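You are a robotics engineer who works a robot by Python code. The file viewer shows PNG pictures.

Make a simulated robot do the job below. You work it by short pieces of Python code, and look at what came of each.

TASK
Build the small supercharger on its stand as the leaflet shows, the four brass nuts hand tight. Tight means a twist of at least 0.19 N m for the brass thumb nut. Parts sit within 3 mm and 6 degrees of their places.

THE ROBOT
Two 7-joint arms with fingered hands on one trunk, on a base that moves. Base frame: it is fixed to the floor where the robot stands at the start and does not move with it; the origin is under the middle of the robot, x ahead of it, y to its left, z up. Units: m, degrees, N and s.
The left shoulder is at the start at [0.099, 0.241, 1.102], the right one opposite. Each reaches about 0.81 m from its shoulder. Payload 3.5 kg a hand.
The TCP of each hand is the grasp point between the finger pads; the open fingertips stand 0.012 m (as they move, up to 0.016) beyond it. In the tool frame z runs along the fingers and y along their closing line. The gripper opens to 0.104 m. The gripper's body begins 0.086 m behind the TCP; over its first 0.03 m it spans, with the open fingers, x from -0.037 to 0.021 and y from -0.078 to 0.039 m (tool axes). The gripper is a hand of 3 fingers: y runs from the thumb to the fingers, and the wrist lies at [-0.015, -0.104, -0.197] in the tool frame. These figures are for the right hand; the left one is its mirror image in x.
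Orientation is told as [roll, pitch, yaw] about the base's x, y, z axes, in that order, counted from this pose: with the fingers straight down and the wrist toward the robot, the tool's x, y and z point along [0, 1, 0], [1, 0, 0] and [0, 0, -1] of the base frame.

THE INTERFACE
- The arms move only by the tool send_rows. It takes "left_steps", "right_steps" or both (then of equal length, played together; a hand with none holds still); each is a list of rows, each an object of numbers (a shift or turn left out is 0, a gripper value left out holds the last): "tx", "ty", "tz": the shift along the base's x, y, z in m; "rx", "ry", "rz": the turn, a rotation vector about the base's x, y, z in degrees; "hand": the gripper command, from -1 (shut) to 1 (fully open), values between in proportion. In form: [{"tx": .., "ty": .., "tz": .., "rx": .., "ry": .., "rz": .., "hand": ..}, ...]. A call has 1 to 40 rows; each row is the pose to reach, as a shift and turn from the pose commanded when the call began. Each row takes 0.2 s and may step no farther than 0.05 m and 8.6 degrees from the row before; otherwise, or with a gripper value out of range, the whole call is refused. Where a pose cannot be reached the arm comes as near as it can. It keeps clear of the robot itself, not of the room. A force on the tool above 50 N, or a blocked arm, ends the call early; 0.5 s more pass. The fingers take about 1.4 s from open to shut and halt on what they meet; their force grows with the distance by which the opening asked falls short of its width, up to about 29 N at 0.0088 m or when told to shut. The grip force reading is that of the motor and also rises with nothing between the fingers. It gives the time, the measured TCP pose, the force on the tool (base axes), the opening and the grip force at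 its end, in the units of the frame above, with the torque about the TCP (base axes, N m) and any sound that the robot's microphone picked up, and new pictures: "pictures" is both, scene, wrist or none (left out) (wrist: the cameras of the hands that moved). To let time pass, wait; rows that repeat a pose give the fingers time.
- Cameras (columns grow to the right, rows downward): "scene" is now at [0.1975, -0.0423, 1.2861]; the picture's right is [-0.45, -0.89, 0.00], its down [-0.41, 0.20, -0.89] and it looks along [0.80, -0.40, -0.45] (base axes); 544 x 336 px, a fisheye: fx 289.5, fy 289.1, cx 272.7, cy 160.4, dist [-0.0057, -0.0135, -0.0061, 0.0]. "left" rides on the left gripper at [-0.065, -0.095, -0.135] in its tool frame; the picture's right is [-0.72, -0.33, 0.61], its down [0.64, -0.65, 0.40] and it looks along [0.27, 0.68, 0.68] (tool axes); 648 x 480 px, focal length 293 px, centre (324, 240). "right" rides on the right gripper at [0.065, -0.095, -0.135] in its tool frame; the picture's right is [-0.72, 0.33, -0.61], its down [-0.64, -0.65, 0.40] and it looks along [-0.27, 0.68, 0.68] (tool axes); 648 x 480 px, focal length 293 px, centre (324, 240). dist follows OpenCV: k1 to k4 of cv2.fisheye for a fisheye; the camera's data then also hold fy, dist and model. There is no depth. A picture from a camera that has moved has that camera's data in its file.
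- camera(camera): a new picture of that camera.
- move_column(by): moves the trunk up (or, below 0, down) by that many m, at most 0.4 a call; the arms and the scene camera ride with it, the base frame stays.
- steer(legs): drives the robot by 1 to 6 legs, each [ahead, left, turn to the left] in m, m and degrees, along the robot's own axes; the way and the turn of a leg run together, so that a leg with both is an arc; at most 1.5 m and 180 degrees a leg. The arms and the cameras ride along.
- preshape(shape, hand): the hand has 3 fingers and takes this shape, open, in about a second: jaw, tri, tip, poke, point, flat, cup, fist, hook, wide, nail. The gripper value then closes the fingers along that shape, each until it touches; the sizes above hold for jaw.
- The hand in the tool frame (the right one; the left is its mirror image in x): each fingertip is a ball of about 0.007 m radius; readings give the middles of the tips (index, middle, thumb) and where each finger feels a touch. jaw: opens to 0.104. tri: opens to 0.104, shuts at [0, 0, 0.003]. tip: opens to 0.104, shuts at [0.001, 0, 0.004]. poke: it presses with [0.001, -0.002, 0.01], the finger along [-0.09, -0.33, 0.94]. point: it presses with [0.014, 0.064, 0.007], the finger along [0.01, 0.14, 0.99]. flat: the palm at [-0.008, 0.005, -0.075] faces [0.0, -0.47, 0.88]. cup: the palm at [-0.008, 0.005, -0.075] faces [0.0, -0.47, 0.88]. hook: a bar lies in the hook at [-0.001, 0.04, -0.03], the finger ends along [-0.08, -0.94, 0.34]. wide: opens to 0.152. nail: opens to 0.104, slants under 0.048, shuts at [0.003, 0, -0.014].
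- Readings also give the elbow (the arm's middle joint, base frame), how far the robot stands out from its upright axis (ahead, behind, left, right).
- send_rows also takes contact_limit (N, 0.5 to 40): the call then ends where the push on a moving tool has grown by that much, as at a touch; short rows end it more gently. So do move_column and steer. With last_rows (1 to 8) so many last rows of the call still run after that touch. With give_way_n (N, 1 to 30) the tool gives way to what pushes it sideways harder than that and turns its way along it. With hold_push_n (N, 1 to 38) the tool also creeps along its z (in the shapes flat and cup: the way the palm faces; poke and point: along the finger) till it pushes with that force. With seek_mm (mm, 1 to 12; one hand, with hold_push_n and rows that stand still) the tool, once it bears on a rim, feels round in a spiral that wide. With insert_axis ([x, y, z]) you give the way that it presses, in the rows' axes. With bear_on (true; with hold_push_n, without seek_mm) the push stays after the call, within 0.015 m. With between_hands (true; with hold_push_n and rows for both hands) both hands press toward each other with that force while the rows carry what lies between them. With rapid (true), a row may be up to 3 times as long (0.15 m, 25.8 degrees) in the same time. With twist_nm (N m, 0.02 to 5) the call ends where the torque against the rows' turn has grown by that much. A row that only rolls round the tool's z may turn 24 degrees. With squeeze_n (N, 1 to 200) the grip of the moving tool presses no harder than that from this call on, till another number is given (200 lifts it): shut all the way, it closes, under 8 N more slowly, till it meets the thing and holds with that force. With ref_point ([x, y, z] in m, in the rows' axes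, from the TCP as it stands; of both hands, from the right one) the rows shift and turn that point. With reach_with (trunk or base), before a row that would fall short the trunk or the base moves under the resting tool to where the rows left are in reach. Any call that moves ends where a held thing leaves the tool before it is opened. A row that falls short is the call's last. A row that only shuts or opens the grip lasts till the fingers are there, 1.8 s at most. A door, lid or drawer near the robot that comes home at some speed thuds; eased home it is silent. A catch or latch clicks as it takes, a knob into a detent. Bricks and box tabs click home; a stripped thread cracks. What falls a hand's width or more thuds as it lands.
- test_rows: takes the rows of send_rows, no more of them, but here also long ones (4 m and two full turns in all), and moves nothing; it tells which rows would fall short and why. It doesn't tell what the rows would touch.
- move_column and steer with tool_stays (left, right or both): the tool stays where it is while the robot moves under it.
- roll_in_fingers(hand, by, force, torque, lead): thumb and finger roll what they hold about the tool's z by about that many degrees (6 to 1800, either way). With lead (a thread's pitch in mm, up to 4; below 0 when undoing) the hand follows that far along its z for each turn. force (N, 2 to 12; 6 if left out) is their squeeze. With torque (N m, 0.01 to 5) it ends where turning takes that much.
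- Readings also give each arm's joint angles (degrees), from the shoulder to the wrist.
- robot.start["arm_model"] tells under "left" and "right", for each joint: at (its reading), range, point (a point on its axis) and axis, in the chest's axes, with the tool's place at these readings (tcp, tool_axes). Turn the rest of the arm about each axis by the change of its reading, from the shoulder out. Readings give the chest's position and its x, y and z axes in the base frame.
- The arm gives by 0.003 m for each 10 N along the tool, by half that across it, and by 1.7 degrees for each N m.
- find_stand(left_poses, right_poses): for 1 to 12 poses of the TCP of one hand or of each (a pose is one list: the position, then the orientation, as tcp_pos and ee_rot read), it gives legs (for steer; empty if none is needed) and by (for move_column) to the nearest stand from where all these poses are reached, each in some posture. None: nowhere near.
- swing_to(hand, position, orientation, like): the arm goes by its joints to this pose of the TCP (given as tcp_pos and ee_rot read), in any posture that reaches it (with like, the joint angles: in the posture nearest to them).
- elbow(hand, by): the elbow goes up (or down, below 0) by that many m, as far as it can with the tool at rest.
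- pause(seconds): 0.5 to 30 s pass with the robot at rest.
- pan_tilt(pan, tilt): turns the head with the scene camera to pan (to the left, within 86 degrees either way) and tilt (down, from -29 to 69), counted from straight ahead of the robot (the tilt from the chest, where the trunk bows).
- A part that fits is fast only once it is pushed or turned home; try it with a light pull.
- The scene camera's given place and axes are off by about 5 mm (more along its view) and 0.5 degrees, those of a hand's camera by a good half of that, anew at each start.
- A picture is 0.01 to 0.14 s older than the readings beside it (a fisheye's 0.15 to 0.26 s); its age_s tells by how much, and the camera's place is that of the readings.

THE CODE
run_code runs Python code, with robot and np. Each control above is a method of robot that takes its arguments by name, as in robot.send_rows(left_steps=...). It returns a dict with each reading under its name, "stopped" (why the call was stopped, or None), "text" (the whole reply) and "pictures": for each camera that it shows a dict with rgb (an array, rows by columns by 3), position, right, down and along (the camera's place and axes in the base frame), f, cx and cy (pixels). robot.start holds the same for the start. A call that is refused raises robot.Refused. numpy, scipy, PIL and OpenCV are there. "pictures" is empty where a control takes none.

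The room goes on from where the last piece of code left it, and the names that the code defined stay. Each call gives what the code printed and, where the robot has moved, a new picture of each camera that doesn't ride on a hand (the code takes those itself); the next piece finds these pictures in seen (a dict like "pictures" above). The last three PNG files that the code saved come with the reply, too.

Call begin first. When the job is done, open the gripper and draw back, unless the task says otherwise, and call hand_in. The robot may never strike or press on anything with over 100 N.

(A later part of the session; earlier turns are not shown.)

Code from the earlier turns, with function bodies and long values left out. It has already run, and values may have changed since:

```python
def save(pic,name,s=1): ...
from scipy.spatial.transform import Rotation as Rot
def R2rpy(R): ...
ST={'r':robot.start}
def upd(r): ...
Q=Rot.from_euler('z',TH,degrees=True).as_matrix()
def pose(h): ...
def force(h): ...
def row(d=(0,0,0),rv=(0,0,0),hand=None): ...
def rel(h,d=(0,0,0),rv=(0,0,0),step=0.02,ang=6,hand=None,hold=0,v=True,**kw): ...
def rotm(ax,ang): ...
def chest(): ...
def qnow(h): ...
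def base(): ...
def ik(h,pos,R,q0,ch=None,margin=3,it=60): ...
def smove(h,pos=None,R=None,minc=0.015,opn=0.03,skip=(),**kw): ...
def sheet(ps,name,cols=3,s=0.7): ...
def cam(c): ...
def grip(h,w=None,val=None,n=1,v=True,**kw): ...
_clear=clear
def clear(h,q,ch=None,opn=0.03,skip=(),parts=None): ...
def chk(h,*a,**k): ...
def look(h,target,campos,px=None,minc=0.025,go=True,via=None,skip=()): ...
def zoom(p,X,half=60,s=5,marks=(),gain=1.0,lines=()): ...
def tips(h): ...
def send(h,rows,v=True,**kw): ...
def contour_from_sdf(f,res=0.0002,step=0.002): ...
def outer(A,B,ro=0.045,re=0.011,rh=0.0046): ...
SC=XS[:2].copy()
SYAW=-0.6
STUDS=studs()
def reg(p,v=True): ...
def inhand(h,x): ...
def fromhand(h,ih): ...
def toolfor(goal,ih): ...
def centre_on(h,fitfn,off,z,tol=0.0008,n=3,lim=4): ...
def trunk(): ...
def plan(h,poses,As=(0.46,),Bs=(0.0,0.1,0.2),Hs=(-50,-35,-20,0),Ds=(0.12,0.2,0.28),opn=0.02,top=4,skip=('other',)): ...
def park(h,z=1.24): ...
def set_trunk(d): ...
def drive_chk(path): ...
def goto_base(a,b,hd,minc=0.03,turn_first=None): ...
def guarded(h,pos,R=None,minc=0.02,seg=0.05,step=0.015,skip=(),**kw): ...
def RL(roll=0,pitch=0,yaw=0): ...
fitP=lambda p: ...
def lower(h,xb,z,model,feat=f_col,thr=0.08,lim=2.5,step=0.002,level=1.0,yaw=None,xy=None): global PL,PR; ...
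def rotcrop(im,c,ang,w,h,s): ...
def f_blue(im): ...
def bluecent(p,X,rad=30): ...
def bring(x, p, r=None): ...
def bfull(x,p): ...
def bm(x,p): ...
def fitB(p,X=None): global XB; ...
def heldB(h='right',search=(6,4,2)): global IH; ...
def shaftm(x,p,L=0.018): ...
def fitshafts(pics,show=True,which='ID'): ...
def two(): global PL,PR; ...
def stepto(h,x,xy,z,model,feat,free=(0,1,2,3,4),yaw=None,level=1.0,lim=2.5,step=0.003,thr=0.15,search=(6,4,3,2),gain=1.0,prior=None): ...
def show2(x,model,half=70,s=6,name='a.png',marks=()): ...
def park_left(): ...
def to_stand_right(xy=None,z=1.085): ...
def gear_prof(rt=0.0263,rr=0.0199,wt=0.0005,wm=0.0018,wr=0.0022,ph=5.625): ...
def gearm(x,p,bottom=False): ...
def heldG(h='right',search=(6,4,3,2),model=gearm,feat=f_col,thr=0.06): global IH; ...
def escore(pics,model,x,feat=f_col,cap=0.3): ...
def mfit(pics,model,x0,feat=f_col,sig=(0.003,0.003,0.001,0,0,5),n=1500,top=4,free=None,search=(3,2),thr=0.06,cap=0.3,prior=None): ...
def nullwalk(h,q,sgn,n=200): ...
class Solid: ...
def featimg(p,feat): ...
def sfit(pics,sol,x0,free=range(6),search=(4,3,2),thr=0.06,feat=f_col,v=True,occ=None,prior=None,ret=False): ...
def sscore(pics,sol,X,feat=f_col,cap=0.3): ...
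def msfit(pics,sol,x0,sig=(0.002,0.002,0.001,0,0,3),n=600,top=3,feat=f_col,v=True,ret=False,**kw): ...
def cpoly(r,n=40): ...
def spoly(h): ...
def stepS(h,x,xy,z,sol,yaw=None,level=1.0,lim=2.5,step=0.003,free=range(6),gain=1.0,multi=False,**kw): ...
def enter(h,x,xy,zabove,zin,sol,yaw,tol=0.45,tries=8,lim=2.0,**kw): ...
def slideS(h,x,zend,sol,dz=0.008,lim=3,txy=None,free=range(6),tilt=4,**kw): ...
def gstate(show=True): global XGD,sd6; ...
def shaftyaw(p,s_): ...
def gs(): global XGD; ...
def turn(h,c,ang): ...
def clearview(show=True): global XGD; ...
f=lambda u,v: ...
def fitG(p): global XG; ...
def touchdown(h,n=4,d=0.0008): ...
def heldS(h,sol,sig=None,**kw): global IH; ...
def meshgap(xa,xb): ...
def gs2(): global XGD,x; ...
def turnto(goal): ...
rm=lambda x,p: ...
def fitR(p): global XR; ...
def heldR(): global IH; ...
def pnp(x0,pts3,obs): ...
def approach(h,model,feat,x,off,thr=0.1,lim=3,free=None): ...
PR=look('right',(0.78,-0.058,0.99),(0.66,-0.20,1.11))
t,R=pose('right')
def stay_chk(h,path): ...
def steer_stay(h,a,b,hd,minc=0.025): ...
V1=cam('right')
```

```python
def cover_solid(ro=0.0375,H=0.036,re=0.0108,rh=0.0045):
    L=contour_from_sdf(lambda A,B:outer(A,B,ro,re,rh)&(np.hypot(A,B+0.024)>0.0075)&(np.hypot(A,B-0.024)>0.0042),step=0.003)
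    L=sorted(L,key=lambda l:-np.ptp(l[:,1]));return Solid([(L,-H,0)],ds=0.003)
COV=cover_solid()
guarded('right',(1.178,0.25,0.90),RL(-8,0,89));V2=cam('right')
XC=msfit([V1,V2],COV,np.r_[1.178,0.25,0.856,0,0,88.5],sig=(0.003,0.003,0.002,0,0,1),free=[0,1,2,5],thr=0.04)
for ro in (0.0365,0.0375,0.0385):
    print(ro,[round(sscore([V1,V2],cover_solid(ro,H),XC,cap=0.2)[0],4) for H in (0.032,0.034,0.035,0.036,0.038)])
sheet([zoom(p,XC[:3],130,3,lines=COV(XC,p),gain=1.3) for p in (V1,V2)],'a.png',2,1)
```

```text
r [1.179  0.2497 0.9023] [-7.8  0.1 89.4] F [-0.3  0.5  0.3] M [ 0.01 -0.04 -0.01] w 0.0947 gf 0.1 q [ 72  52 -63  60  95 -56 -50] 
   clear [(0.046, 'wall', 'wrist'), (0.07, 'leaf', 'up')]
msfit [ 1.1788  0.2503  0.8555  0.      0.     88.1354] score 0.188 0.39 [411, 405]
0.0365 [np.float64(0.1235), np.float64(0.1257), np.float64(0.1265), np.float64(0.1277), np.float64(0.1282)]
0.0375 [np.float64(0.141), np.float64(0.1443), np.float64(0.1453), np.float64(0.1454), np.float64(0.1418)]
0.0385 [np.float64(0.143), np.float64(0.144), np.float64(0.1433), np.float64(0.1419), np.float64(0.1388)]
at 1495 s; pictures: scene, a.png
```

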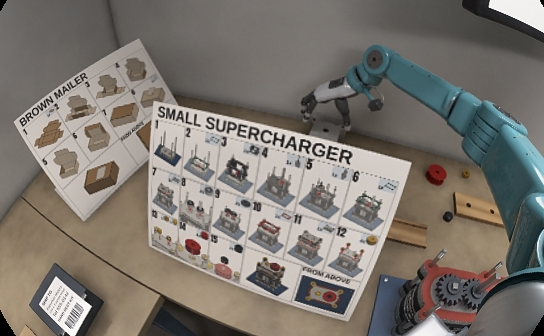

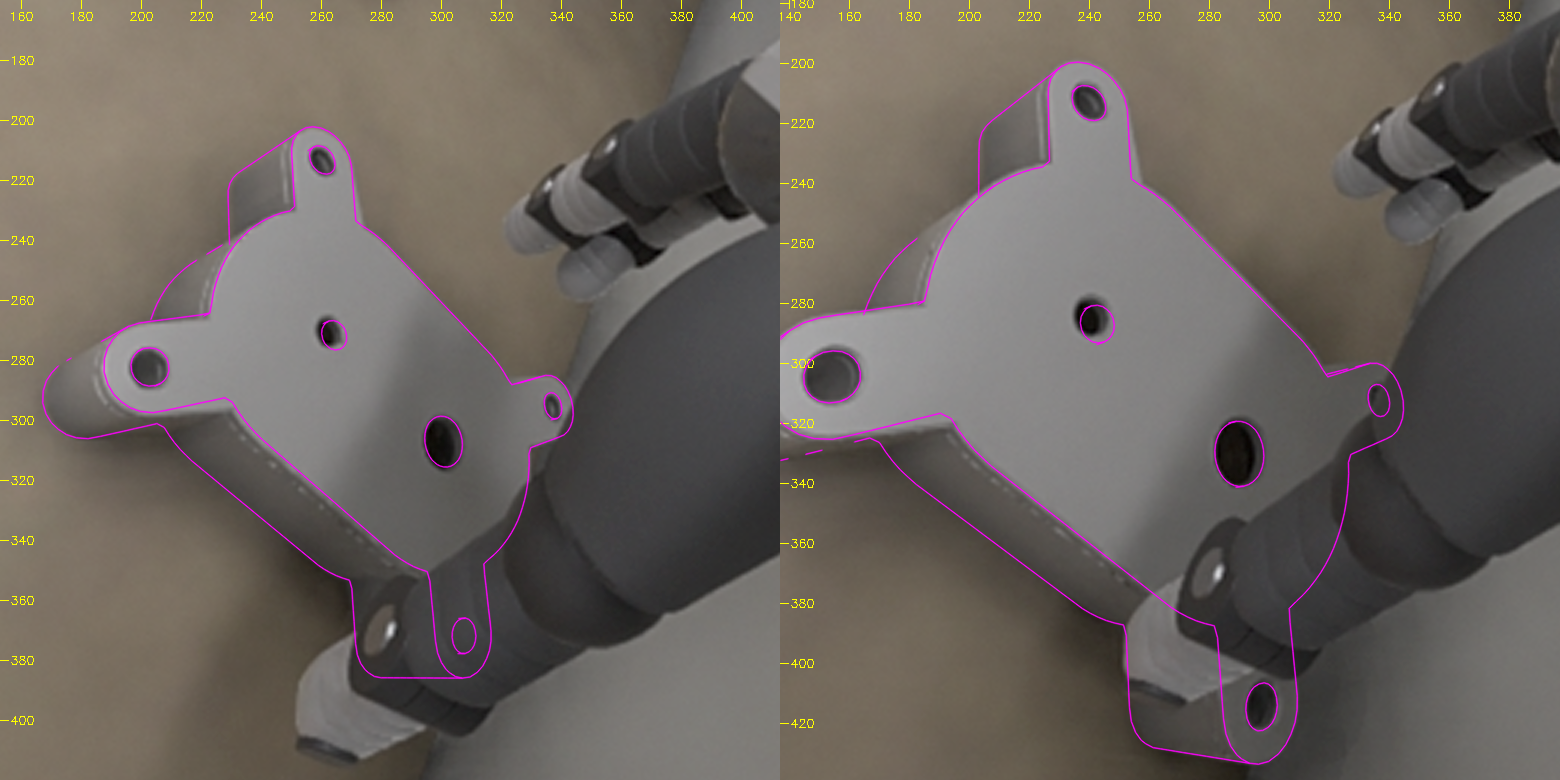

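```python
def cover_solid(ro=0.038,H=0.035,re=0.011,rh=0.0045):
    L=contour_from_sdf(lambda A,B:outer(A,B,ro,re,rh)&(np.hypot(A,B+0.024)>0.0074)&(np.hypot(A,B-0.025)>0.0041),step=0.003)
    L=sorted(L,key=lambda l:-np.ptp(l[:,1]));return Solid([(L,-H,0)],ds=0.003)
COV=cover_solid()
XC=sfit([V1,V2],COV,XC,free=[0,1,2,5],thr=0.04)
def fitC(p):
    global XC
    XC=sfit([p],COV,XC,free=[0,1,5],thr=0.04,search=(6,4,3,2));return XC
Rg=RL(-5,0,XC[5])
guarded('right',(XC[0],XC[1],0.875),Rg)
p=centre_on('right',fitC,(-0.0012,0,0),0.86,n=2)
p=centre_on('right',fitC,(-0.0012,0,0),0.840,n=2,tol=0.0015)
print(clear('right',qnow('right'),opn=0.047,skip=('other','chest'))[:2])
r=grip('right',val=-1,n=3,squeeze_n=20)
IH=inhand('right',XC)
r=rel('right',(0,0,0.02),step=0.004,hold=2)
p,x=heldS('right',COV,sig=(0.002,0.002,0.001,1,1,1),thr=0.04)
save(zoom(p,x[:3],150,3,lines=COV(x,p),gain=1.3),'b.png')
```

```text
sfit [ 1.179   0.2506  0.855   0.      0.     88.1157] [402, 415] 0.41
r [1.1783 0.2515 0.8727] [-5.1  0.1 88.2] F [ 0.3 -0.1  0.7] M [-0.02 -0.02 -0.03] w 0.0947 gf 0.1 q [ 70  49 -62  53  97 -56 -53] 
   clear [(0.042, 'wall', 'wrist'), (0.055, 'leaf', 'up')]
sfit [ 1.1786  0.2507  0.855   0.      0.     88.1305] [355] 0.44
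  d [ -0.9  -0.8 -12.7]
sfit [ 1.1779  0.2501  0.855   0.      0.     87.996 ] [329] 0.38
  d [-2.4  0.6  1. ]
sfit [ 1.1789  0.2497  0.855   0.      0.     88.0846] [344] 0.36
  d [  2.2   0.6 -19. ]
sfit [ 1.1789  0.2502  0.855   0.      0.     88.0326] [317] 0.39
  d [ 0.3 -0.  -0.9]
[(0.041, 'wall', 'wrist'), (0.049, 'leaf', 'up')]
w 0.069 gf 19.6 tips [[0.0059, 0.0432, 0.0046], [-0.0112, 0.0438, 0.0037], [-0.0001, -0.042, 0.0034]] {'right_touch': [[0.0069, 0.0388, 0.0039], [-0.0106, 0.0387, 0.0039], [0.0003, -0.0371, 0.0029]]}
r [1.1787 0.2496 0.8617] [-5.   0.1 88.2] F [-0.1 -0.3 -5.3] M [-0.03  0.    0.  ] w 0.0689 gf 20.1 q [ 70  49 -64  52  99 -54 -54] 
   > right_mean force: [-0.17, -0.08, -4.42] | right_touch: [[0.006, 0.038, 0.0039], [-0.0101, 0.0372, 0.0041], [-0.0001, -0.0373, 0.0029]] | right joints allow a turn about the tool's z of: [150.0, -20.0] | stops so far: 1
held [-0.0022 -0.0019 -0.0132] [ 0.1 -0.6 87.6] 0.34 [309] 0.0689 20.1 [[0.006, 0.038, 0.0039], [-0.0101, 0.0372, 0.0041], [-0.0001, -0.0373, 0.0029]]
at 1502 s; pictures: scene, b.png
```

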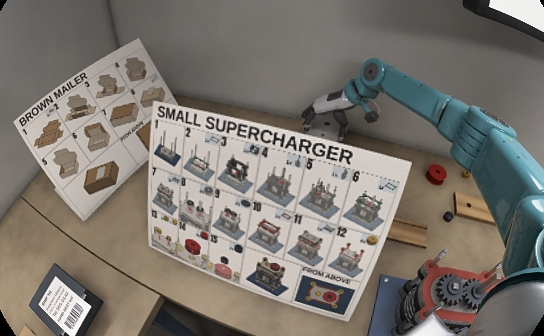

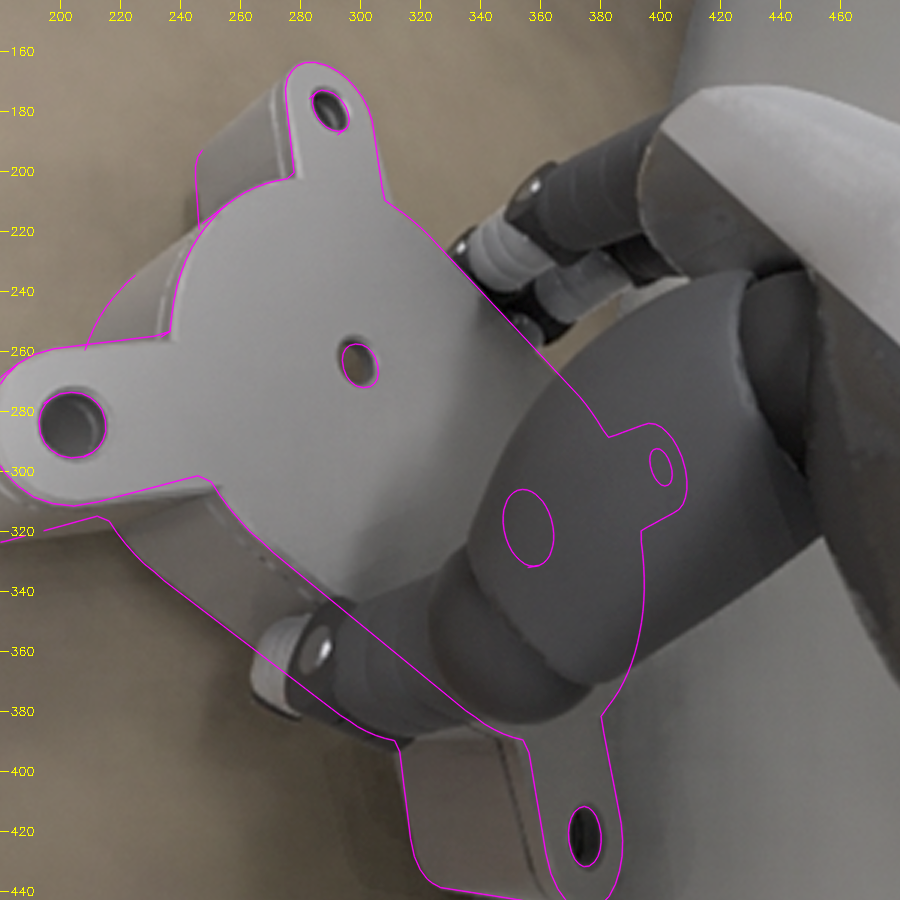

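```python
guarded('right',(1.14,0.21,0.92),RL(-5,0,88),step=0.012)
guarded('right',(1.11,0.12,0.955),RL(-5,0,62),step=0.012);p,x=heldS('right',COV,thr=0.04)
w=stay_chk('right',[(0.415,0.062,45),(0.415,0.062,22)]);print(w)
steer_stay('right',0.415,0.062,45);steer_stay('right',0.415,0.062,22)
print(drive_chk([(0.415,0.062,0),(0.30,0.02,0)]))
```

```text
r [1.1393 0.2114 0.9191] [-4.7 -0.3 87.7] F [-0.2  0.4 -5.1] M [-0.02  0.02  0.02] w 0.069 gf 19.8 q [ 69  64 -63  78  96 -54 -39] 
   clear [(0.079, 'wall', 'wrist'), (0.082, 'shaft', 'up')]
r [1.1081 0.1203 0.959 ] [-5.3  0.4 62.3] F [ 1.3 -0.3 -4.9] M [ 0.   -0.01 -0.01] w 0.0689 gf 20.2 q [ 65  87 -63 107  79 -48   4] 
   clear [(0.062, 'monitor', 'fore'), (0.074, 'leaf', 'cam')]
held [-0.0024 -0.0011 -0.013 ] [ 0.3 -0.3 62.5] 0.31 [337] 0.0689 20.2 [[0.0057, 0.0386, 0.0042], [-0.0104, 0.0389, 0.0043], [0.0001, -0.0366, 0.0024]]
((0.064, 'monitor', 'fore', 'right'), np.float64(0.0002), array([ 81.,  33., -66.,  67.,  73., -61., -12.]))
((0.063, 'monitor', 'fore', 'right'), np.float64(0.0002), array([ 68.,  77., -62.,  96.,  78., -53.,  -0.]))
None [ 0.4175  0.0651 44.9   ] [ 67.6  77.1 -61.1  95.5  78.7 -53.2  -0.6]
((0.071, 'monitor', 'fore', 'right'), np.float64(0.0001), array([ 81.,  32., -65.,  65.,  74., -61., -14.]))
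None [ 0.4138  0.0647 22.    ] [ 80.2  33.2 -64.4  67.6  72.7 -61.4 -12.6]
(0.072, 'monitor', 'fore', 'right')
at 1514 s; pictures: scene
```

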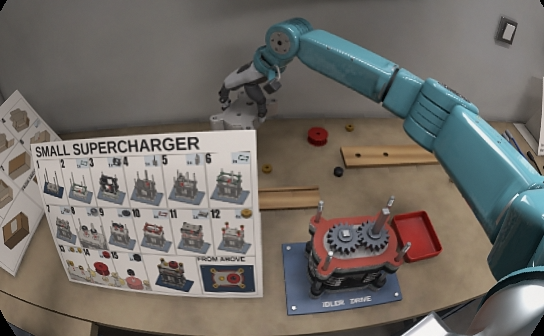

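```python
goto_base(0.30,0.02,0,turn_first=True);r=upd(robot.pan_tilt(pan=5,tilt=45))
p,x=heldS('right',COV,thr=0.04)
guarded('right',(0.90,-0.24,1.06),RL(-5,0,15),step=0.012)
guarded('right',(0.85,-0.2,1.09),RL(-5,0,0),step=0.012)
steer_stay('right',0.28,0.02,0)
r=upd(robot.move_column(by=float(0.12-trunk()),tool_stays='right'))
p,x=heldS('right',COV,thr=0.04)
pos,R=toolfor(np.r_[SC,1.085,0,0,SYAW],IH);print(pos,R2rpy(R))
guarded('right',pos+[0,0,0.01],R,minc=0.005,step=0.01)
print(chk('right',pos-[0,0,0.1],R,0.038,('studs','shaft')))
PL=look('left',(0.78,-0.055,1.0),(0.66,0.11,1.09))
two();sheet([PR,PL],'a.png',2,1.3)
```

```text
base [ 0.2968  0.0237 -1.    ] (0.072, 'monitor', 'fore', 'right')
held [-0.0026 -0.0013 -0.0126] [ 0.7 -0.3 39.2] 0.3 [340] 0.0664 19.5 [[0.0057, 0.0389, 0.0041], [-0.0109, 0.0382, 0.0048], [-0.0002, -0.0357, 0.0024]]
r [ 0.8982 -0.2407  1.0599] [-5.   0.  14.9] F [-0.3  0.2 -4.6] M [ 0.02 -0.03  0.02] w 0.0685 gf 19.8 q [ 86  46 -61  93  62 -79  24] 
   clear [(0.137, 'studs', 'thumb'), (0.17, 'monitor', 'palm')]
r [ 0.8529 -0.1995  1.0904] [-5.3  0.1 -0.1] F [ 0.1 -0.5 -5.2] M [0.02 0.05 0.02] w 0.0668 gf 19.8 q [ 92  43 -64 105  57 -96  51] 
   clear [(0.106, 'studs', 'thumb'), (0.123, 'shaft', 'thumb')]
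((0.106, 'studs', 'thumb', 'right'), np.float64(0.0), array([ 92.,  42., -64., 101.,  56., -94.,  49.]))
None [ 0.28    0.0215 -0.3   ] [ 91.9  40.9 -63.8 100.8  56.3 -94.4  48.4]
held [-0.0021 -0.0014 -0.0126] [ 0.1 -0.8 -0.4] 0.37 [320] 0.0678 20.1 [[0.006, 0.0395, 0.0035], [-0.0108, 0.0394, 0.0041], [0.0004, -0.0369, 0.0032]]
[ 0.7822 -0.0569  1.0723] [-5.3492  0.9583 -0.2592]
r [ 0.7849 -0.056   1.0821] [-5.3  1.1 -0.1] F [-0.2 -0.4 -4.2] M [ 0.01 -0.02 -0.02] w 0.0676 gf 20.2 q [  92   23  -73  108   53 -103   72] 
   clear [(0.057, 'shaft', 'thumb'), (0.082, 'studs', 'fing')]
((0.123, 'leaf', 'fing'), 0.0, array([ 81.,  25., -82., 109.,  41., -94.,  77.]))
look [0.8122 0.058  1.0344] [ 16. -27. -57.] (0.04, 'leaf', 'thumb') [ 54.4  35.3 -52.1 117.6  36.  -51.7  12.1]
at 1538 s; pictures: scene, a.png
```

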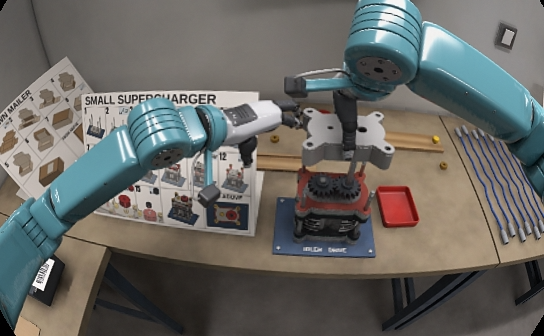

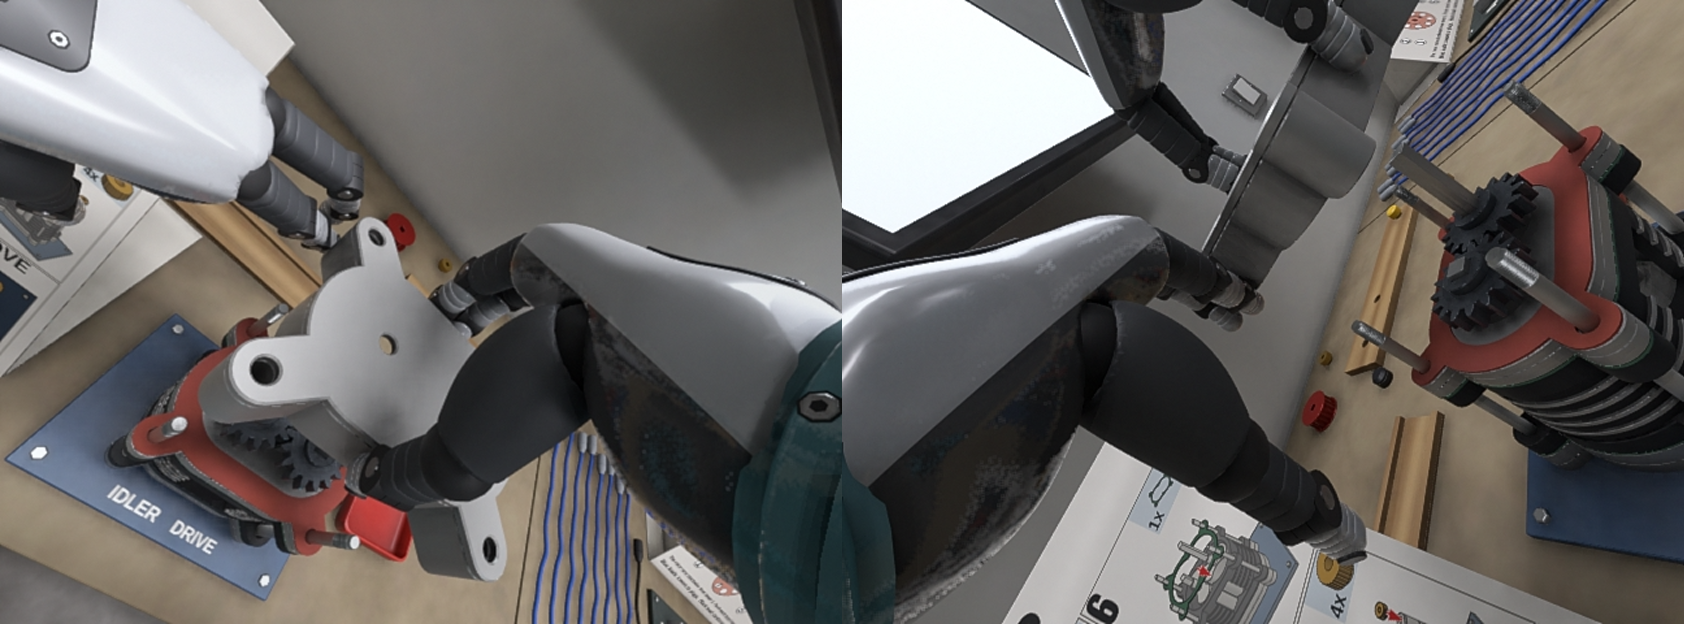

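```python
print(tips('left'),force('left'))
r=rel('left',(0.0,0.012,0),step=0.006,hold=1,contact_limit=4,v=False)
r=grip('left',0.005,n=2);print(tips('left'),clear('left',qnow('left'),opn=0.005,skip=('other','chest'))[:2])
def regz():
    return two()
two();x=fromhand('right',IH)
xr=sfit([PR],COV,x,thr=0.04);x=msfit([PR,PL],COV,xr,sig=(0.001,0.001,0.001,0.5,0.5,0.5),thr=0.04)
sheet([zoom(p,x[:3]-[0,0,0.02],200,2,lines=COV(x,p),gain=1.3) for p in (PR,PL)],'a.png',2,1)
```

```text
[[0.8383 0.0121 1.0564]
 [0.8504 0.0199 1.0608]
 [0.7842 0.1015 1.0056]] [0.3553 3.567  0.    ]
w 0.005 gf 0.1 tips [[-0.0064, 0.0096, 0.0037], [0.0106, 0.009, 0.004], [0.0005, -0.0107, 0.0031]] {'right_touch': [[0.0062, 0.039, 0.0046], [-0.0115, 0.0391, 0.0047], [0.0, -0.0373, 0.0029]]}
[[0.8128 0.0543 1.033 ]
 [0.8251 0.0655 1.0366]
 [0.8077 0.0739 1.0259]] [(0.032, 'leaf', 'thumb'), (0.056, 'studs', 'fing')]
sfit [ 0.7842 -0.0569  1.0943  0.8501 -0.8451 -0.6142] [325] 0.47
msfit [ 0.7846 -0.0571  1.0942  1.5596  0.452  -0.5932] score 0.189 0.39 [320, 144]
at 1541 s; pictures: scene, a.png
```

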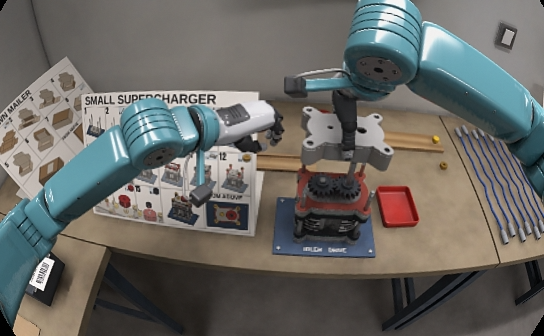

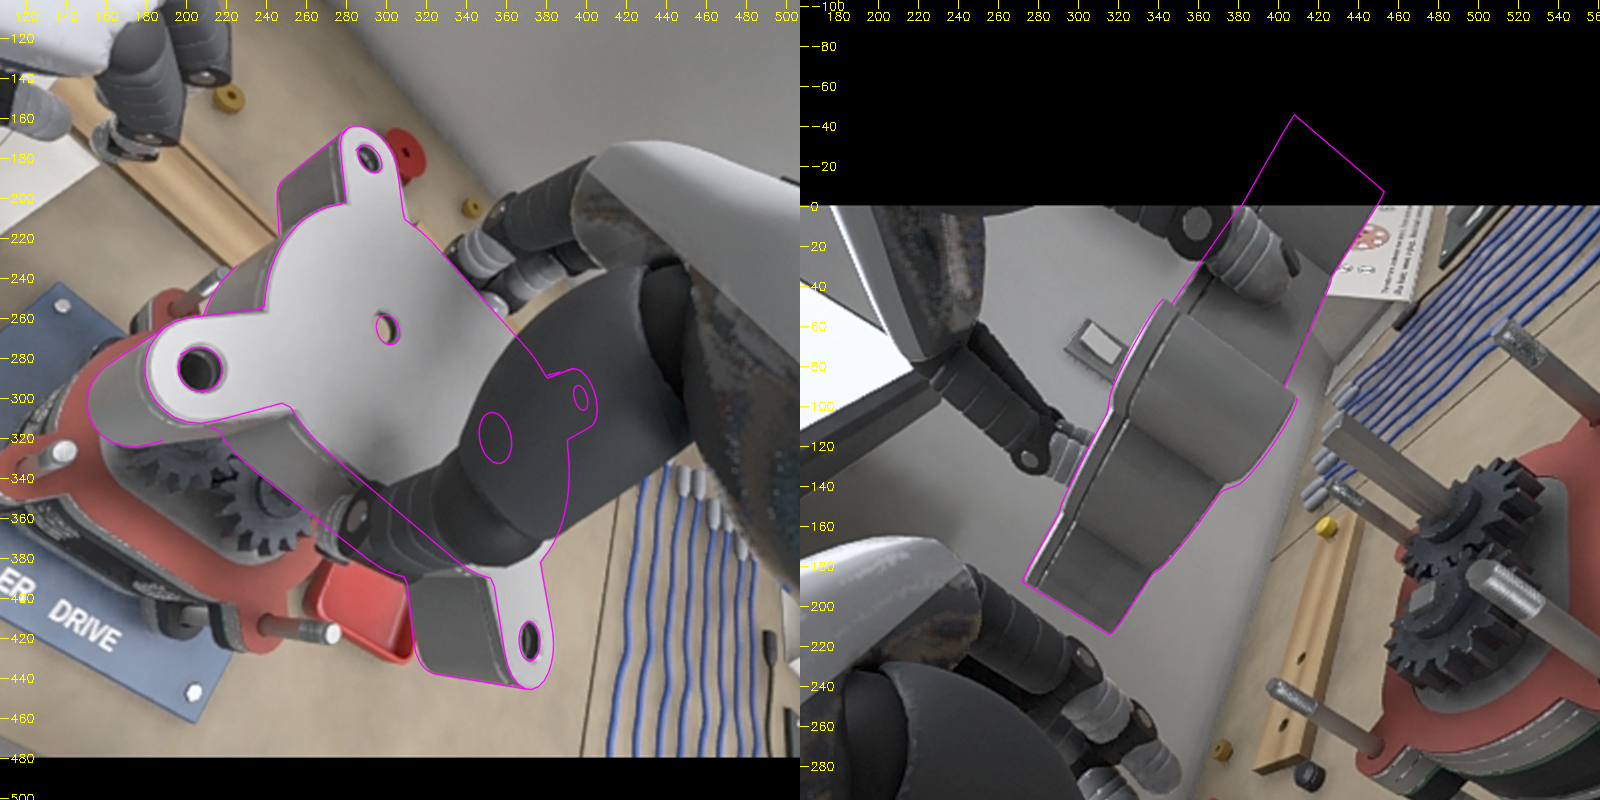

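```python
print(chk('right',pose('right')[0]-[0,0,0.11],pose('right')[1],0.038,('studs','shaft')))
x,ok=stepS('right',x,SC,1.06,COV,yaw=SYAW,step=0.006,thr=0.04)
x,ok=stepS('right',x,SC,1.045,COV,yaw=SYAW,thr=0.04)
x,ok=stepS('right',x,SC,1.039,COV,yaw=SYAW,thr=0.04,gain=0.8)
for p in (PR,PL): sfit([p],COV,x,thr=0.04,free=[0,1,3,4,5],search=(3,2,1.5));reg(p)
sheet([zoom(p,x[:3]-[0,0,0.03],200,2,lines=COV(x,p),gain=1.3,marks=STUDS) for p in (PR,PL)],'a.png',2,1)
```

```text
((0.058, 'other', 'cam'), 0.0, array([ 81.,  25., -82., 108.,  41., -94.,  77.]))
[ 0.8 -0.6] 1.0586 [ 0.3  0.  -0.5] 0.43 [324, 387] F [ 0.5  0.1 -5.1] 0.0685 19.9
[ 0.2 -0.4] 1.0451 [-1.1 -0.1  0.1] 0.39 [322, 413] F [ 0.3 -0.1 -5. ] 0.0675 19.9
[-0.3  0.6] 1.0396 [-0.  -0.1 -1.2] 0.37 [324, 410] F [-0.4 -0.2 -5.7] 0.0681 19.9
sfit [ 0.7807 -0.0572  1.0396 -0.1646 -0.1287 -1.2908] [326] 0.33
reg right [ 0.  -0.1  0.1] 0.21 236
sfit [ 0.7808 -0.0579  1.0396 -0.0604 -0.1102 -1.0002] [426] 0.39
reg left [-0.2  0.3 -1.7] 0.41 218
at 1546 s; pictures: scene, a.png
```

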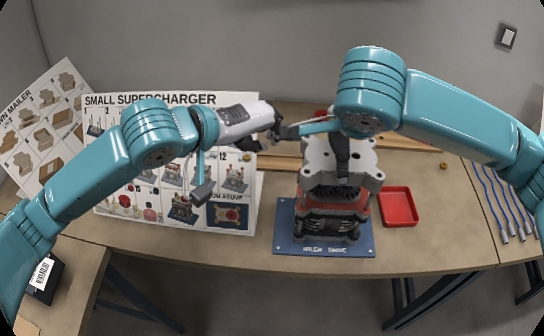

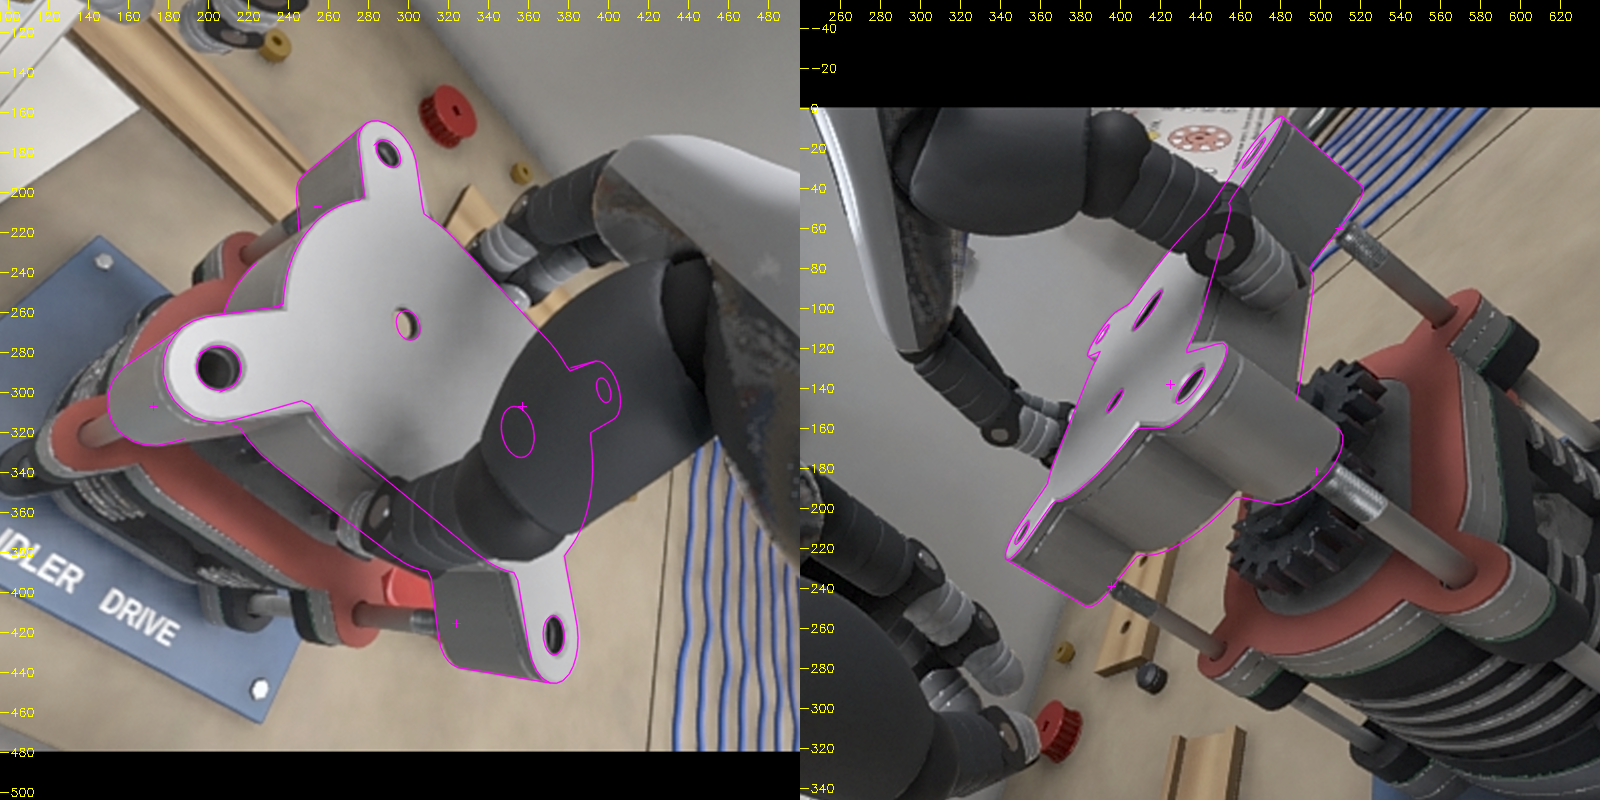

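```python
x,ok=stepS('right',x,SC,1.0375,COV,yaw=SYAW,thr=0.04,gain=0.7,level=0.5)
x,ok=enter('right',x,SC,1.0375,1.031,COV,SYAW,tol=0.5,tries=2,lim=2.5,thr=0.04)
if ok:
  for z in (1.026,1.021,1.016,1.010):
    x,ok=stepS('right',x,SC,z,COV,yaw=SYAW,thr=0.04,gain=0.7,level=0.5,step=0.0015)
    if not ok:break
sheet([zoom(p,x[:3]-[0,0,0.02],200,2,lines=COV(x,p),gain=1.3) for p in (PR,PL)],'a.png',2,1)
```

```text
[-0.1 -0.2] 1.0387 [-0.1 -0.1 -0.3] 0.39 [322, 423] F [-0.9 -0.1 -4.5] 0.0681 20.0
[-0.8 -0.6] 1.0373 [-0.1 -0.1 -0.4] 0.37 [325, 422] F [-0.7 -0.1 -5.2] 0.0681 19.9
[0.5 0.6] 1.0361 [-0.  -0.  -1.2] 0.36 [325, 410] F [ 1.   0.4 -4.6] 0.0677 19.8
[1.3 0.6] 1.038 [ 0.5  0.1 -1.6] 0.41 [339, 425] F [ 0.4  0.3 -5.1] 0.067 20.0
[-0.2 -0.8] 1.0374 [ 0.3  0.1 -0.3] 0.46 [327, 423] F [ 0.  -0.8 -4.7] 0.0677 20.2
[ 0.1 -0.6] 1.0379 [ 0.   0.2 -0. ] 0.37 [324, 419] F [-1.   0.2 -5.4] 0.067 19.3
[-0.9  0.3] 1.0376 [-0.   0.2 -0.5] 0.38 [325, 426] F [-0.5  1.  -4.8] 0.067 20.4
 try 0
[-0.3  0.9] 1.0316 [-0.5  0.2 -0.5] 0.44 [326, 429] F [ 0.3 -0.9 -4.8] 0.0673 20.0
[-0.3  0.4] 1.0255 [-0.1  0.2 -0.4] 0.4 [322, 433] F [-0.  -0.3 -5.1] 0.0673 19.6
[-0.1 -0.1] 1.0204 [-0.  -0.2 -0.9] 0.42 [319, 434] F [-0.3 -0.1 -5.2] 0.0673 19.4
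[-0.1 -0.4] 1.0157 [ 0.2  0.  -0.4] 0.45 [320, 434] F [ 0.4  0.4 -4.4] 0.0673 20.0
[-0.3  0. ] 1.0095 [-0.2  0.  -0.7] 0.44 [318, 436] F [-0.1 -0.3 -4.7] 0.0673 19.8
at 1557 s; pictures: scene, a.png
```

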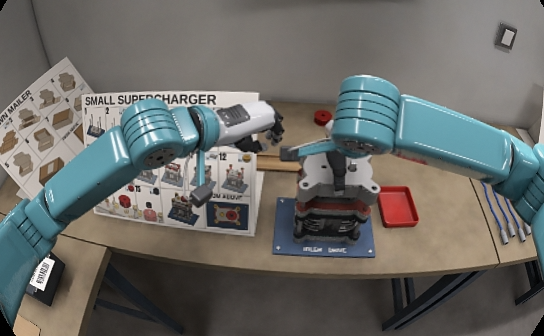

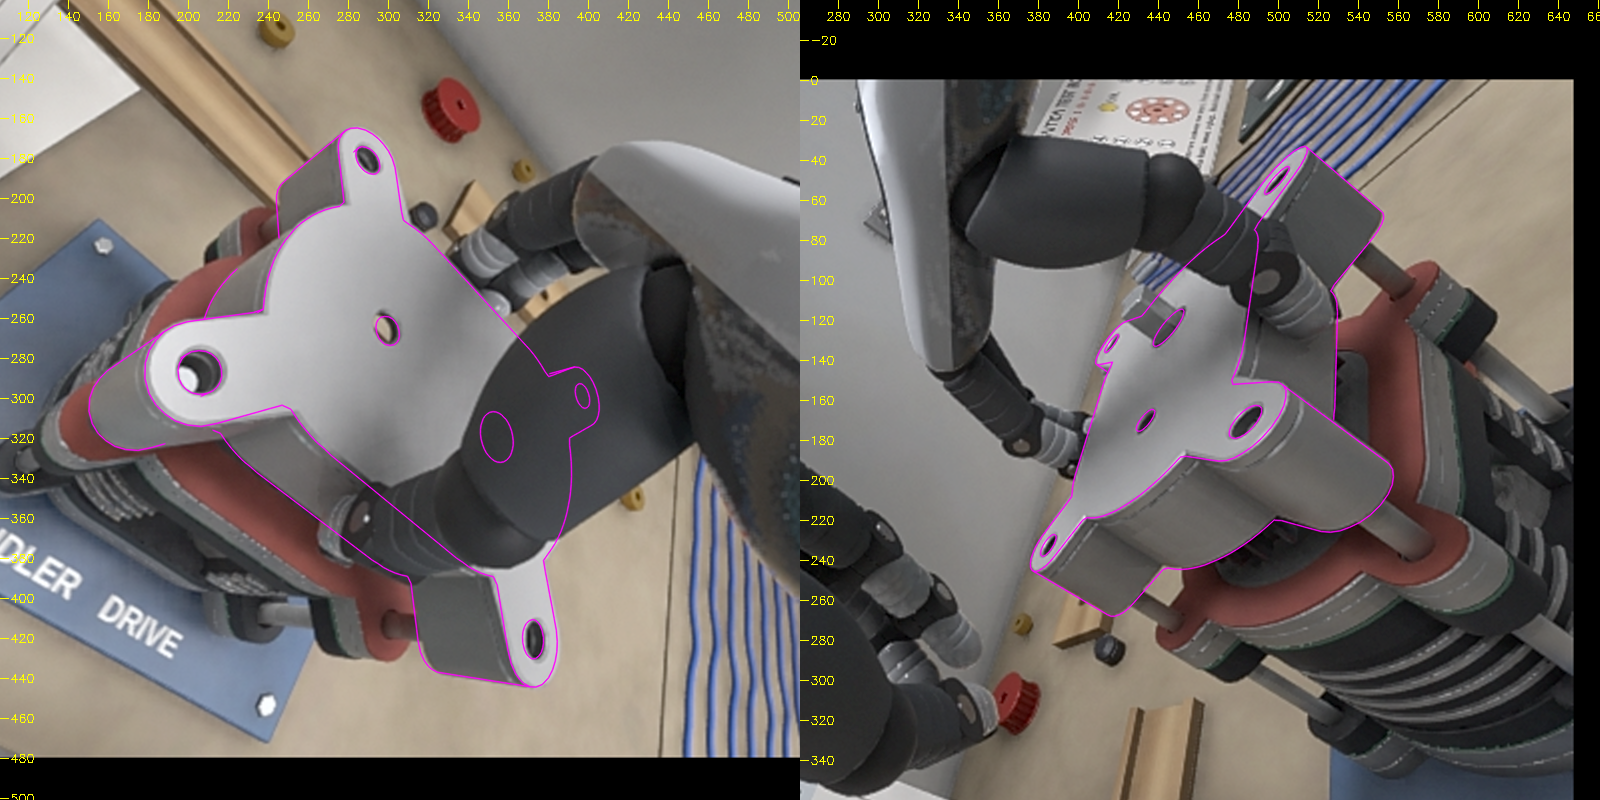

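```python
for z in (1.003,0.997,0.991,0.9865,0.984):
    x,ok=stepS('right',x,SC,z,COV,yaw=SYAW,thr=0.04,gain=0.7,level=0.5,step=0.0015)
    if not ok:break
if ok:
    for i in range(4):
        r=rel('right',(0,0,-0.001),hold=2,v=False);f=Q.T@np.array(r['right_mean force']);print(f,r['right_width'])
        if f[2]>-2.5:break
    x=sfit(two(),COV,x,thr=0.04)
    if x[2]<0.9845: r=grip('right',0.095,n=2)
sheet([zoom(p,x[:3]-[0,0,0.02],200,2,lines=COV(x,p),gain=1.3) for p in two()],'a.png',2,1)
```

```text
[ 0.6 -0.2] 1.0049 [ 0.3 -0.2 -0.5] 0.44 [320, 437] F [-0.7  0.2 -4.6] 0.0673 20.2
[0.5 0.2] 0.9965 [ 0.3 -0.2 -0.5] 0.43 [315, 425] F [-1.1 -0.5 -4. ] 0.0673 19.4
r [ 0.7803 -0.0585  0.9793] [-6.5  0.6 -0.7] F [ 0.9  0.9 -5.6] M [0.05 0.01 0.07] w 0.0677 gf 20.2 q [ 81  25 -81 110  40 -96  77] STOP stopped in row 5 (right hand): the force on the tool changed by as much as was asked; the commanded pose now lies on the row's line, as far along as the tool got
   > right_touch: [[0.0068, 0.039, 0.0038], [-0.0108, 0.0388, 0.0036], [-0.0003, -0.0369, 0.0037]] | right joints allow a turn about the tool's z of: [70.0, -170.0] | stops so far: 1 | stopped in row 5 (right hand): the force on the tool changed by as much as was asked; the commanded pose now lies on the row's line, as far along as the tool got
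[-0.1 -0.7] 0.9904 [-0.  -0.  -0.5] 0.42 [313, 429] F [ 0.9  0.9 -5.6] 0.0677 20.2
at 1562 s; pictures: scene, a.png
```

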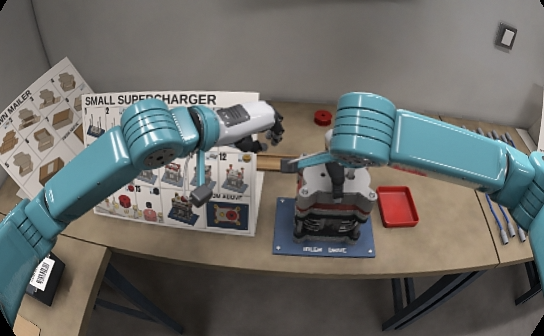

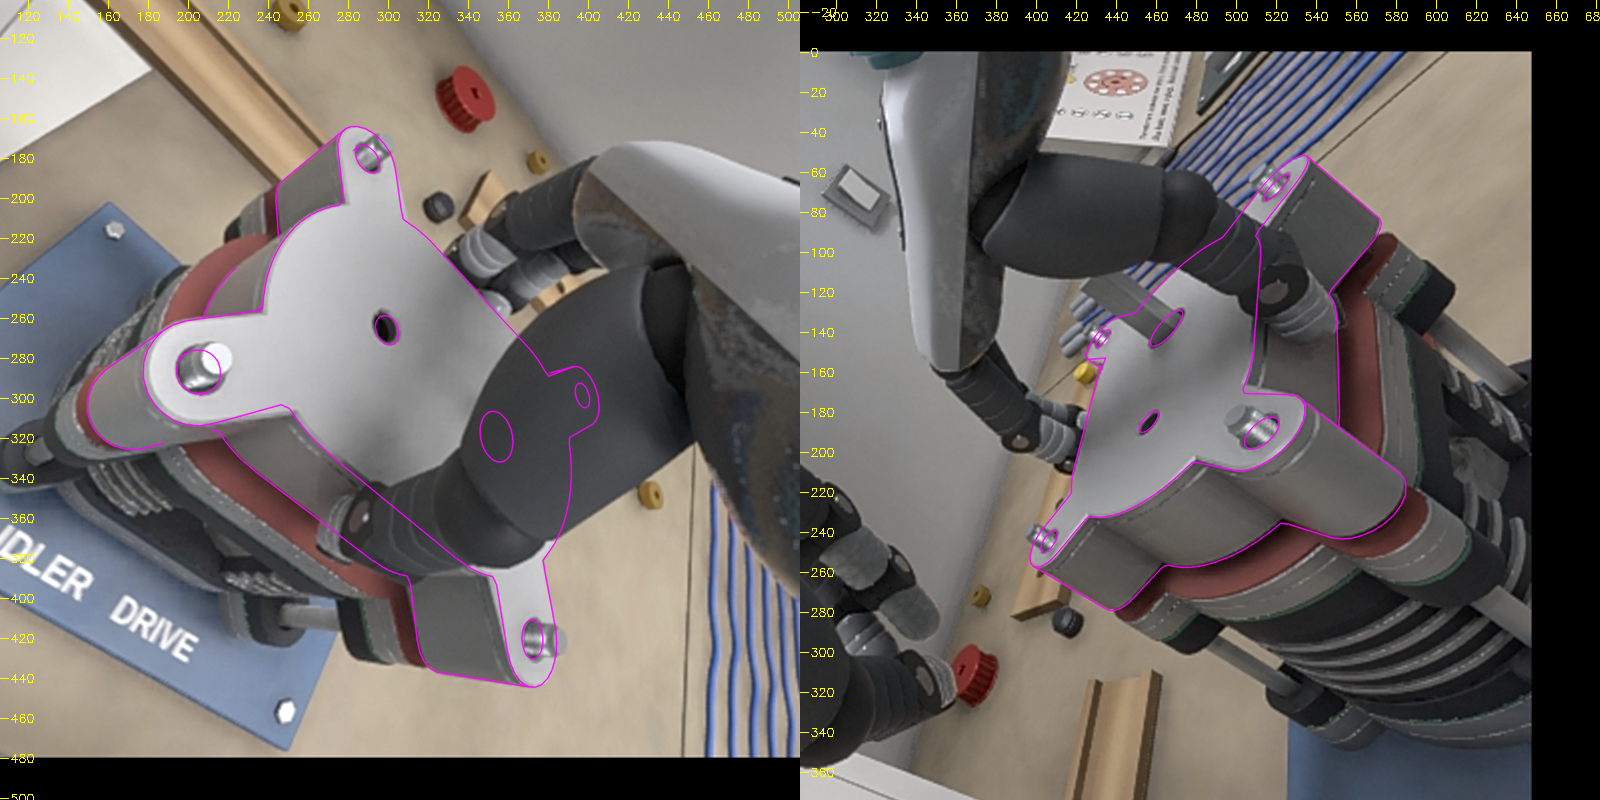

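```python
for z in (0.9865,0.984):
    x,ok=stepS('right',x,SC,z,COV,yaw=SYAW,thr=0.04,gain=0.7,level=0.5,step=0.0015,lim=3.5)
    if not ok:break
if x[2]<0.9855:
    for i in range(4):
        r=send('right',[row()]*2,v=False) if i==0 else rel('right',(0,0,-0.001),hold=2,v=False);f=Q.T@np.array(r['right_mean force']);print(f,r['right_width'])
        if f[2]>-2.5:break
    x=sfit(two(),COV,x,thr=0.04)
    if x[2]<0.9845: r=grip('right',0.095,n=2)
sheet([zoom(p,x[:3]-[0,0,0.02],200,2,lines=COV(x,p),gain=1.3) for p in two()],'a.png',2,1)
```

```text
[-0.3 -0.5] 0.9868 [-0.2 -0.2 -0.5] 0.41 [319, 428] F [ 0.6  0.5 -4.5] 0.0677 19.7
[-0.2  0.2] 0.9841 [-0.2  0.1 -1. ] 0.42 [322, 440] F [ 0.6  0.4 -5.2] 0.0677 19.7
[-0.2597 -0.1751 -5.2   ] 0.0677
[-0.8324  0.453  -1.27  ] 0.0645
sfit [ 0.7813 -0.0577  0.9825 -0.1444 -0.4277 -0.6558] [329, 435] 0.5
w 0.0963 gf 0.2 tips [[0.0058, 0.0552, 0.0045], [-0.0113, 0.0546, 0.0039], [0.0006, -0.0555, 0.0038]] {}
at 1567 s; pictures: scene, a.png
```

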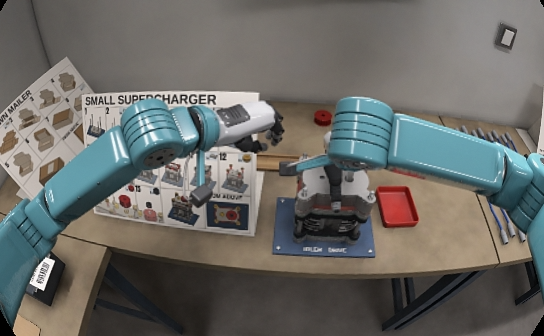

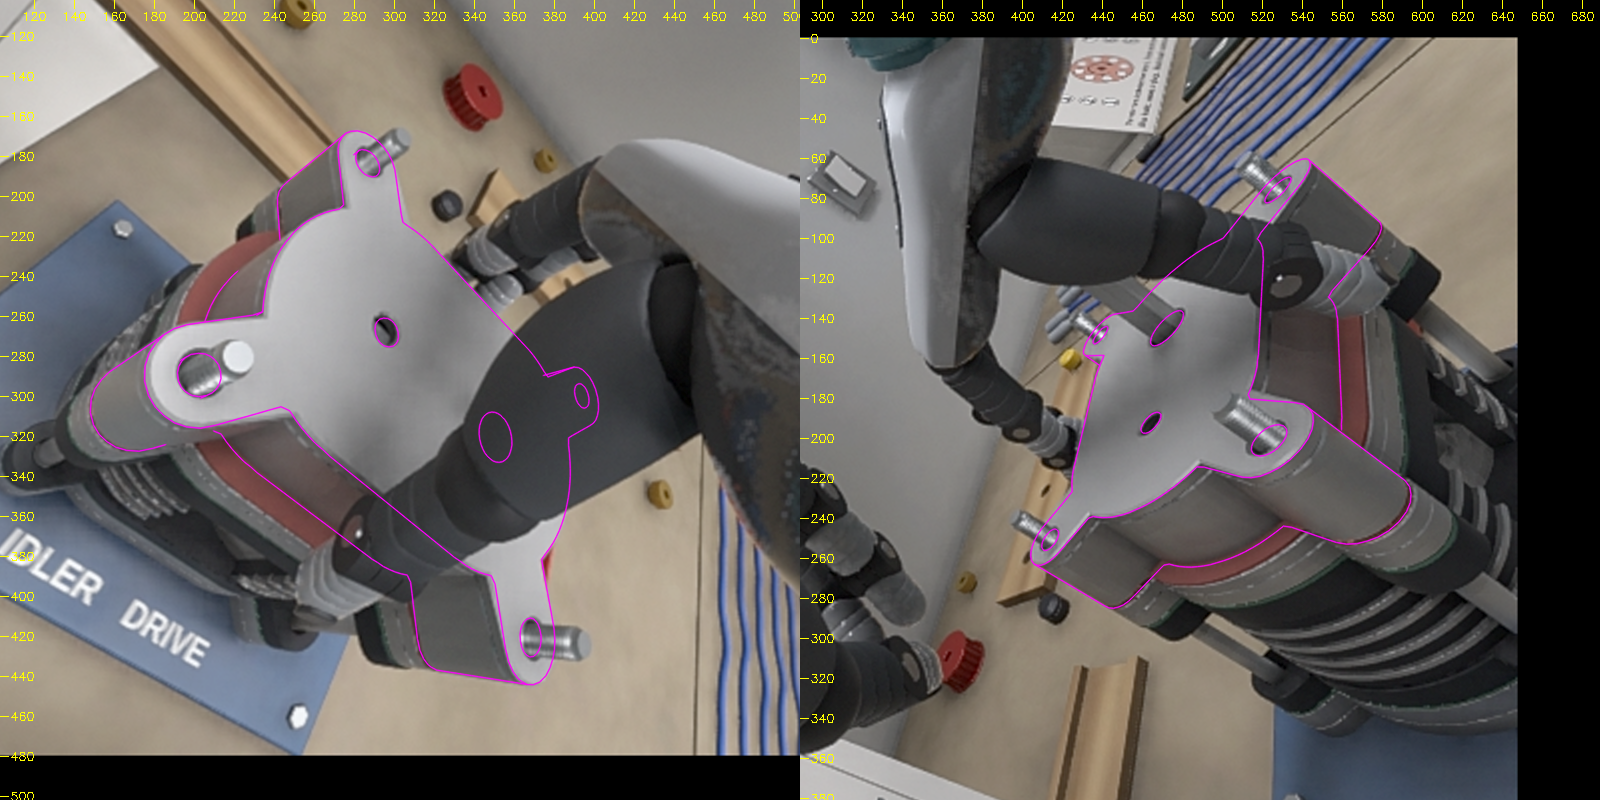

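```python
r=rel('right',(0,0.006,0.10),step=0.01,hold=1,contact_limit=5,v=False)
r=grip('right',0.01,n=2,v=False)
guarded('right',(0.80,-0.13,1.06),RL(0,0,0))
two();XCOV=sfit([PR,PL],COV,x,thr=0.04)
print(STUDS)
sheet([zoom(PL,STUDS[0]-[0,0,0.008],25,14),zoom(PL,STUDS[3]-[0,0,0.008],25,14)],'b.png',2,1)
t,R=pose('left');smove('left',t+[-0.05,0.0,0.11],R,minc=0.01,v=False,opn=0.01);park('left')
guarded('right',(0.80,-0.28,1.08),RL(0,0,0))
goto_base(0.35,-0.10,0);set_trunk(0.075)
r=upd(robot.preshape(shape='nail',hand='right'));r=grip('right',0.036,n=2)
guarded('right',(0.96,-0.46,0.90),RL(0,0,0));N1=cam('right')
guarded('right',(1.00,-0.46,0.86),RL(0,0,0));N2=cam('right')
sheet([N1,N2,zoom(N1,(0.985,-0.435,0.825),40,8),zoom(N2,(0.985,-0.435,0.825),40,8)],'a.png',2,1)
```

```text
r [ 0.8012 -0.1296  1.0612] [ 0.4 -0.1  0.1] F [-0.4  0.2 -0.4] M [-0.04 -0.02  0.02] w 0.01 gf 0.0 q [ 86  40 -71 113  53 -91  67] 
   clear [(0.046, 'studs', 'fing'), (0.047, 'shaft', 'thumb')]
sfit [ 0.7815 -0.0578  0.9825  0.0204 -0.4391 -0.6759] [382, 447] 0.39
[array([0.7396, 0.0006, 1.    ]), array([ 0.8236, -0.0002,  1.    ]), array([ 0.8224, -0.1162,  1.    ]), array([ 0.7384, -0.1154,  1.    ])]
r [ 0.7999 -0.2812  1.0804] [0.3 0.2 0.1] F [0.3 0.1 0.6] M [ 0.01 -0.01 -0.02] w 0.01 gf 0.1 q [ 84  63 -64 112  64 -80  46] 
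   clear [(0.168, 'studs', 'fing'), (0.192, 'shaft', 'thumb')]
base [ 0.3489 -0.0993 -0.7   ] (0.181, 'studs', 'fing', 'right')
trunk 0.075 None
w 0.0363 gf 0.1 tips [[0.0023, 0.0239, -0.0136], [-0.0094, -0.0035, -0.0472], [0.0011, -0.0257, -0.0155]] {}
r [ 0.96   -0.4609  0.8996] [ 0.   0.2 -0.3] F [ 0.1 -0.7 -0.7] M [-0.   -0.02  0.01] w 0.0366 gf 0.1 q [ 58  50 -44  86  49 -67  25] 
   clear [(0.141, 'table', 'palm'), (0.256, 'wall', 'fing')]
r [ 1.0021 -0.4598  0.8607] [ 0.  -0.3  0.2] F [-0.4  0.2  0.1] M [0.03 0.02 0.03] w 0.0366 gf 0.0 q [ 61  41 -45  70  48 -60  18] 
   clear [(0.104, 'table', 'palm'), (0.215, 'wall', 'fing')]
at 1596 s; pictures: scene, b.png, a.png
```

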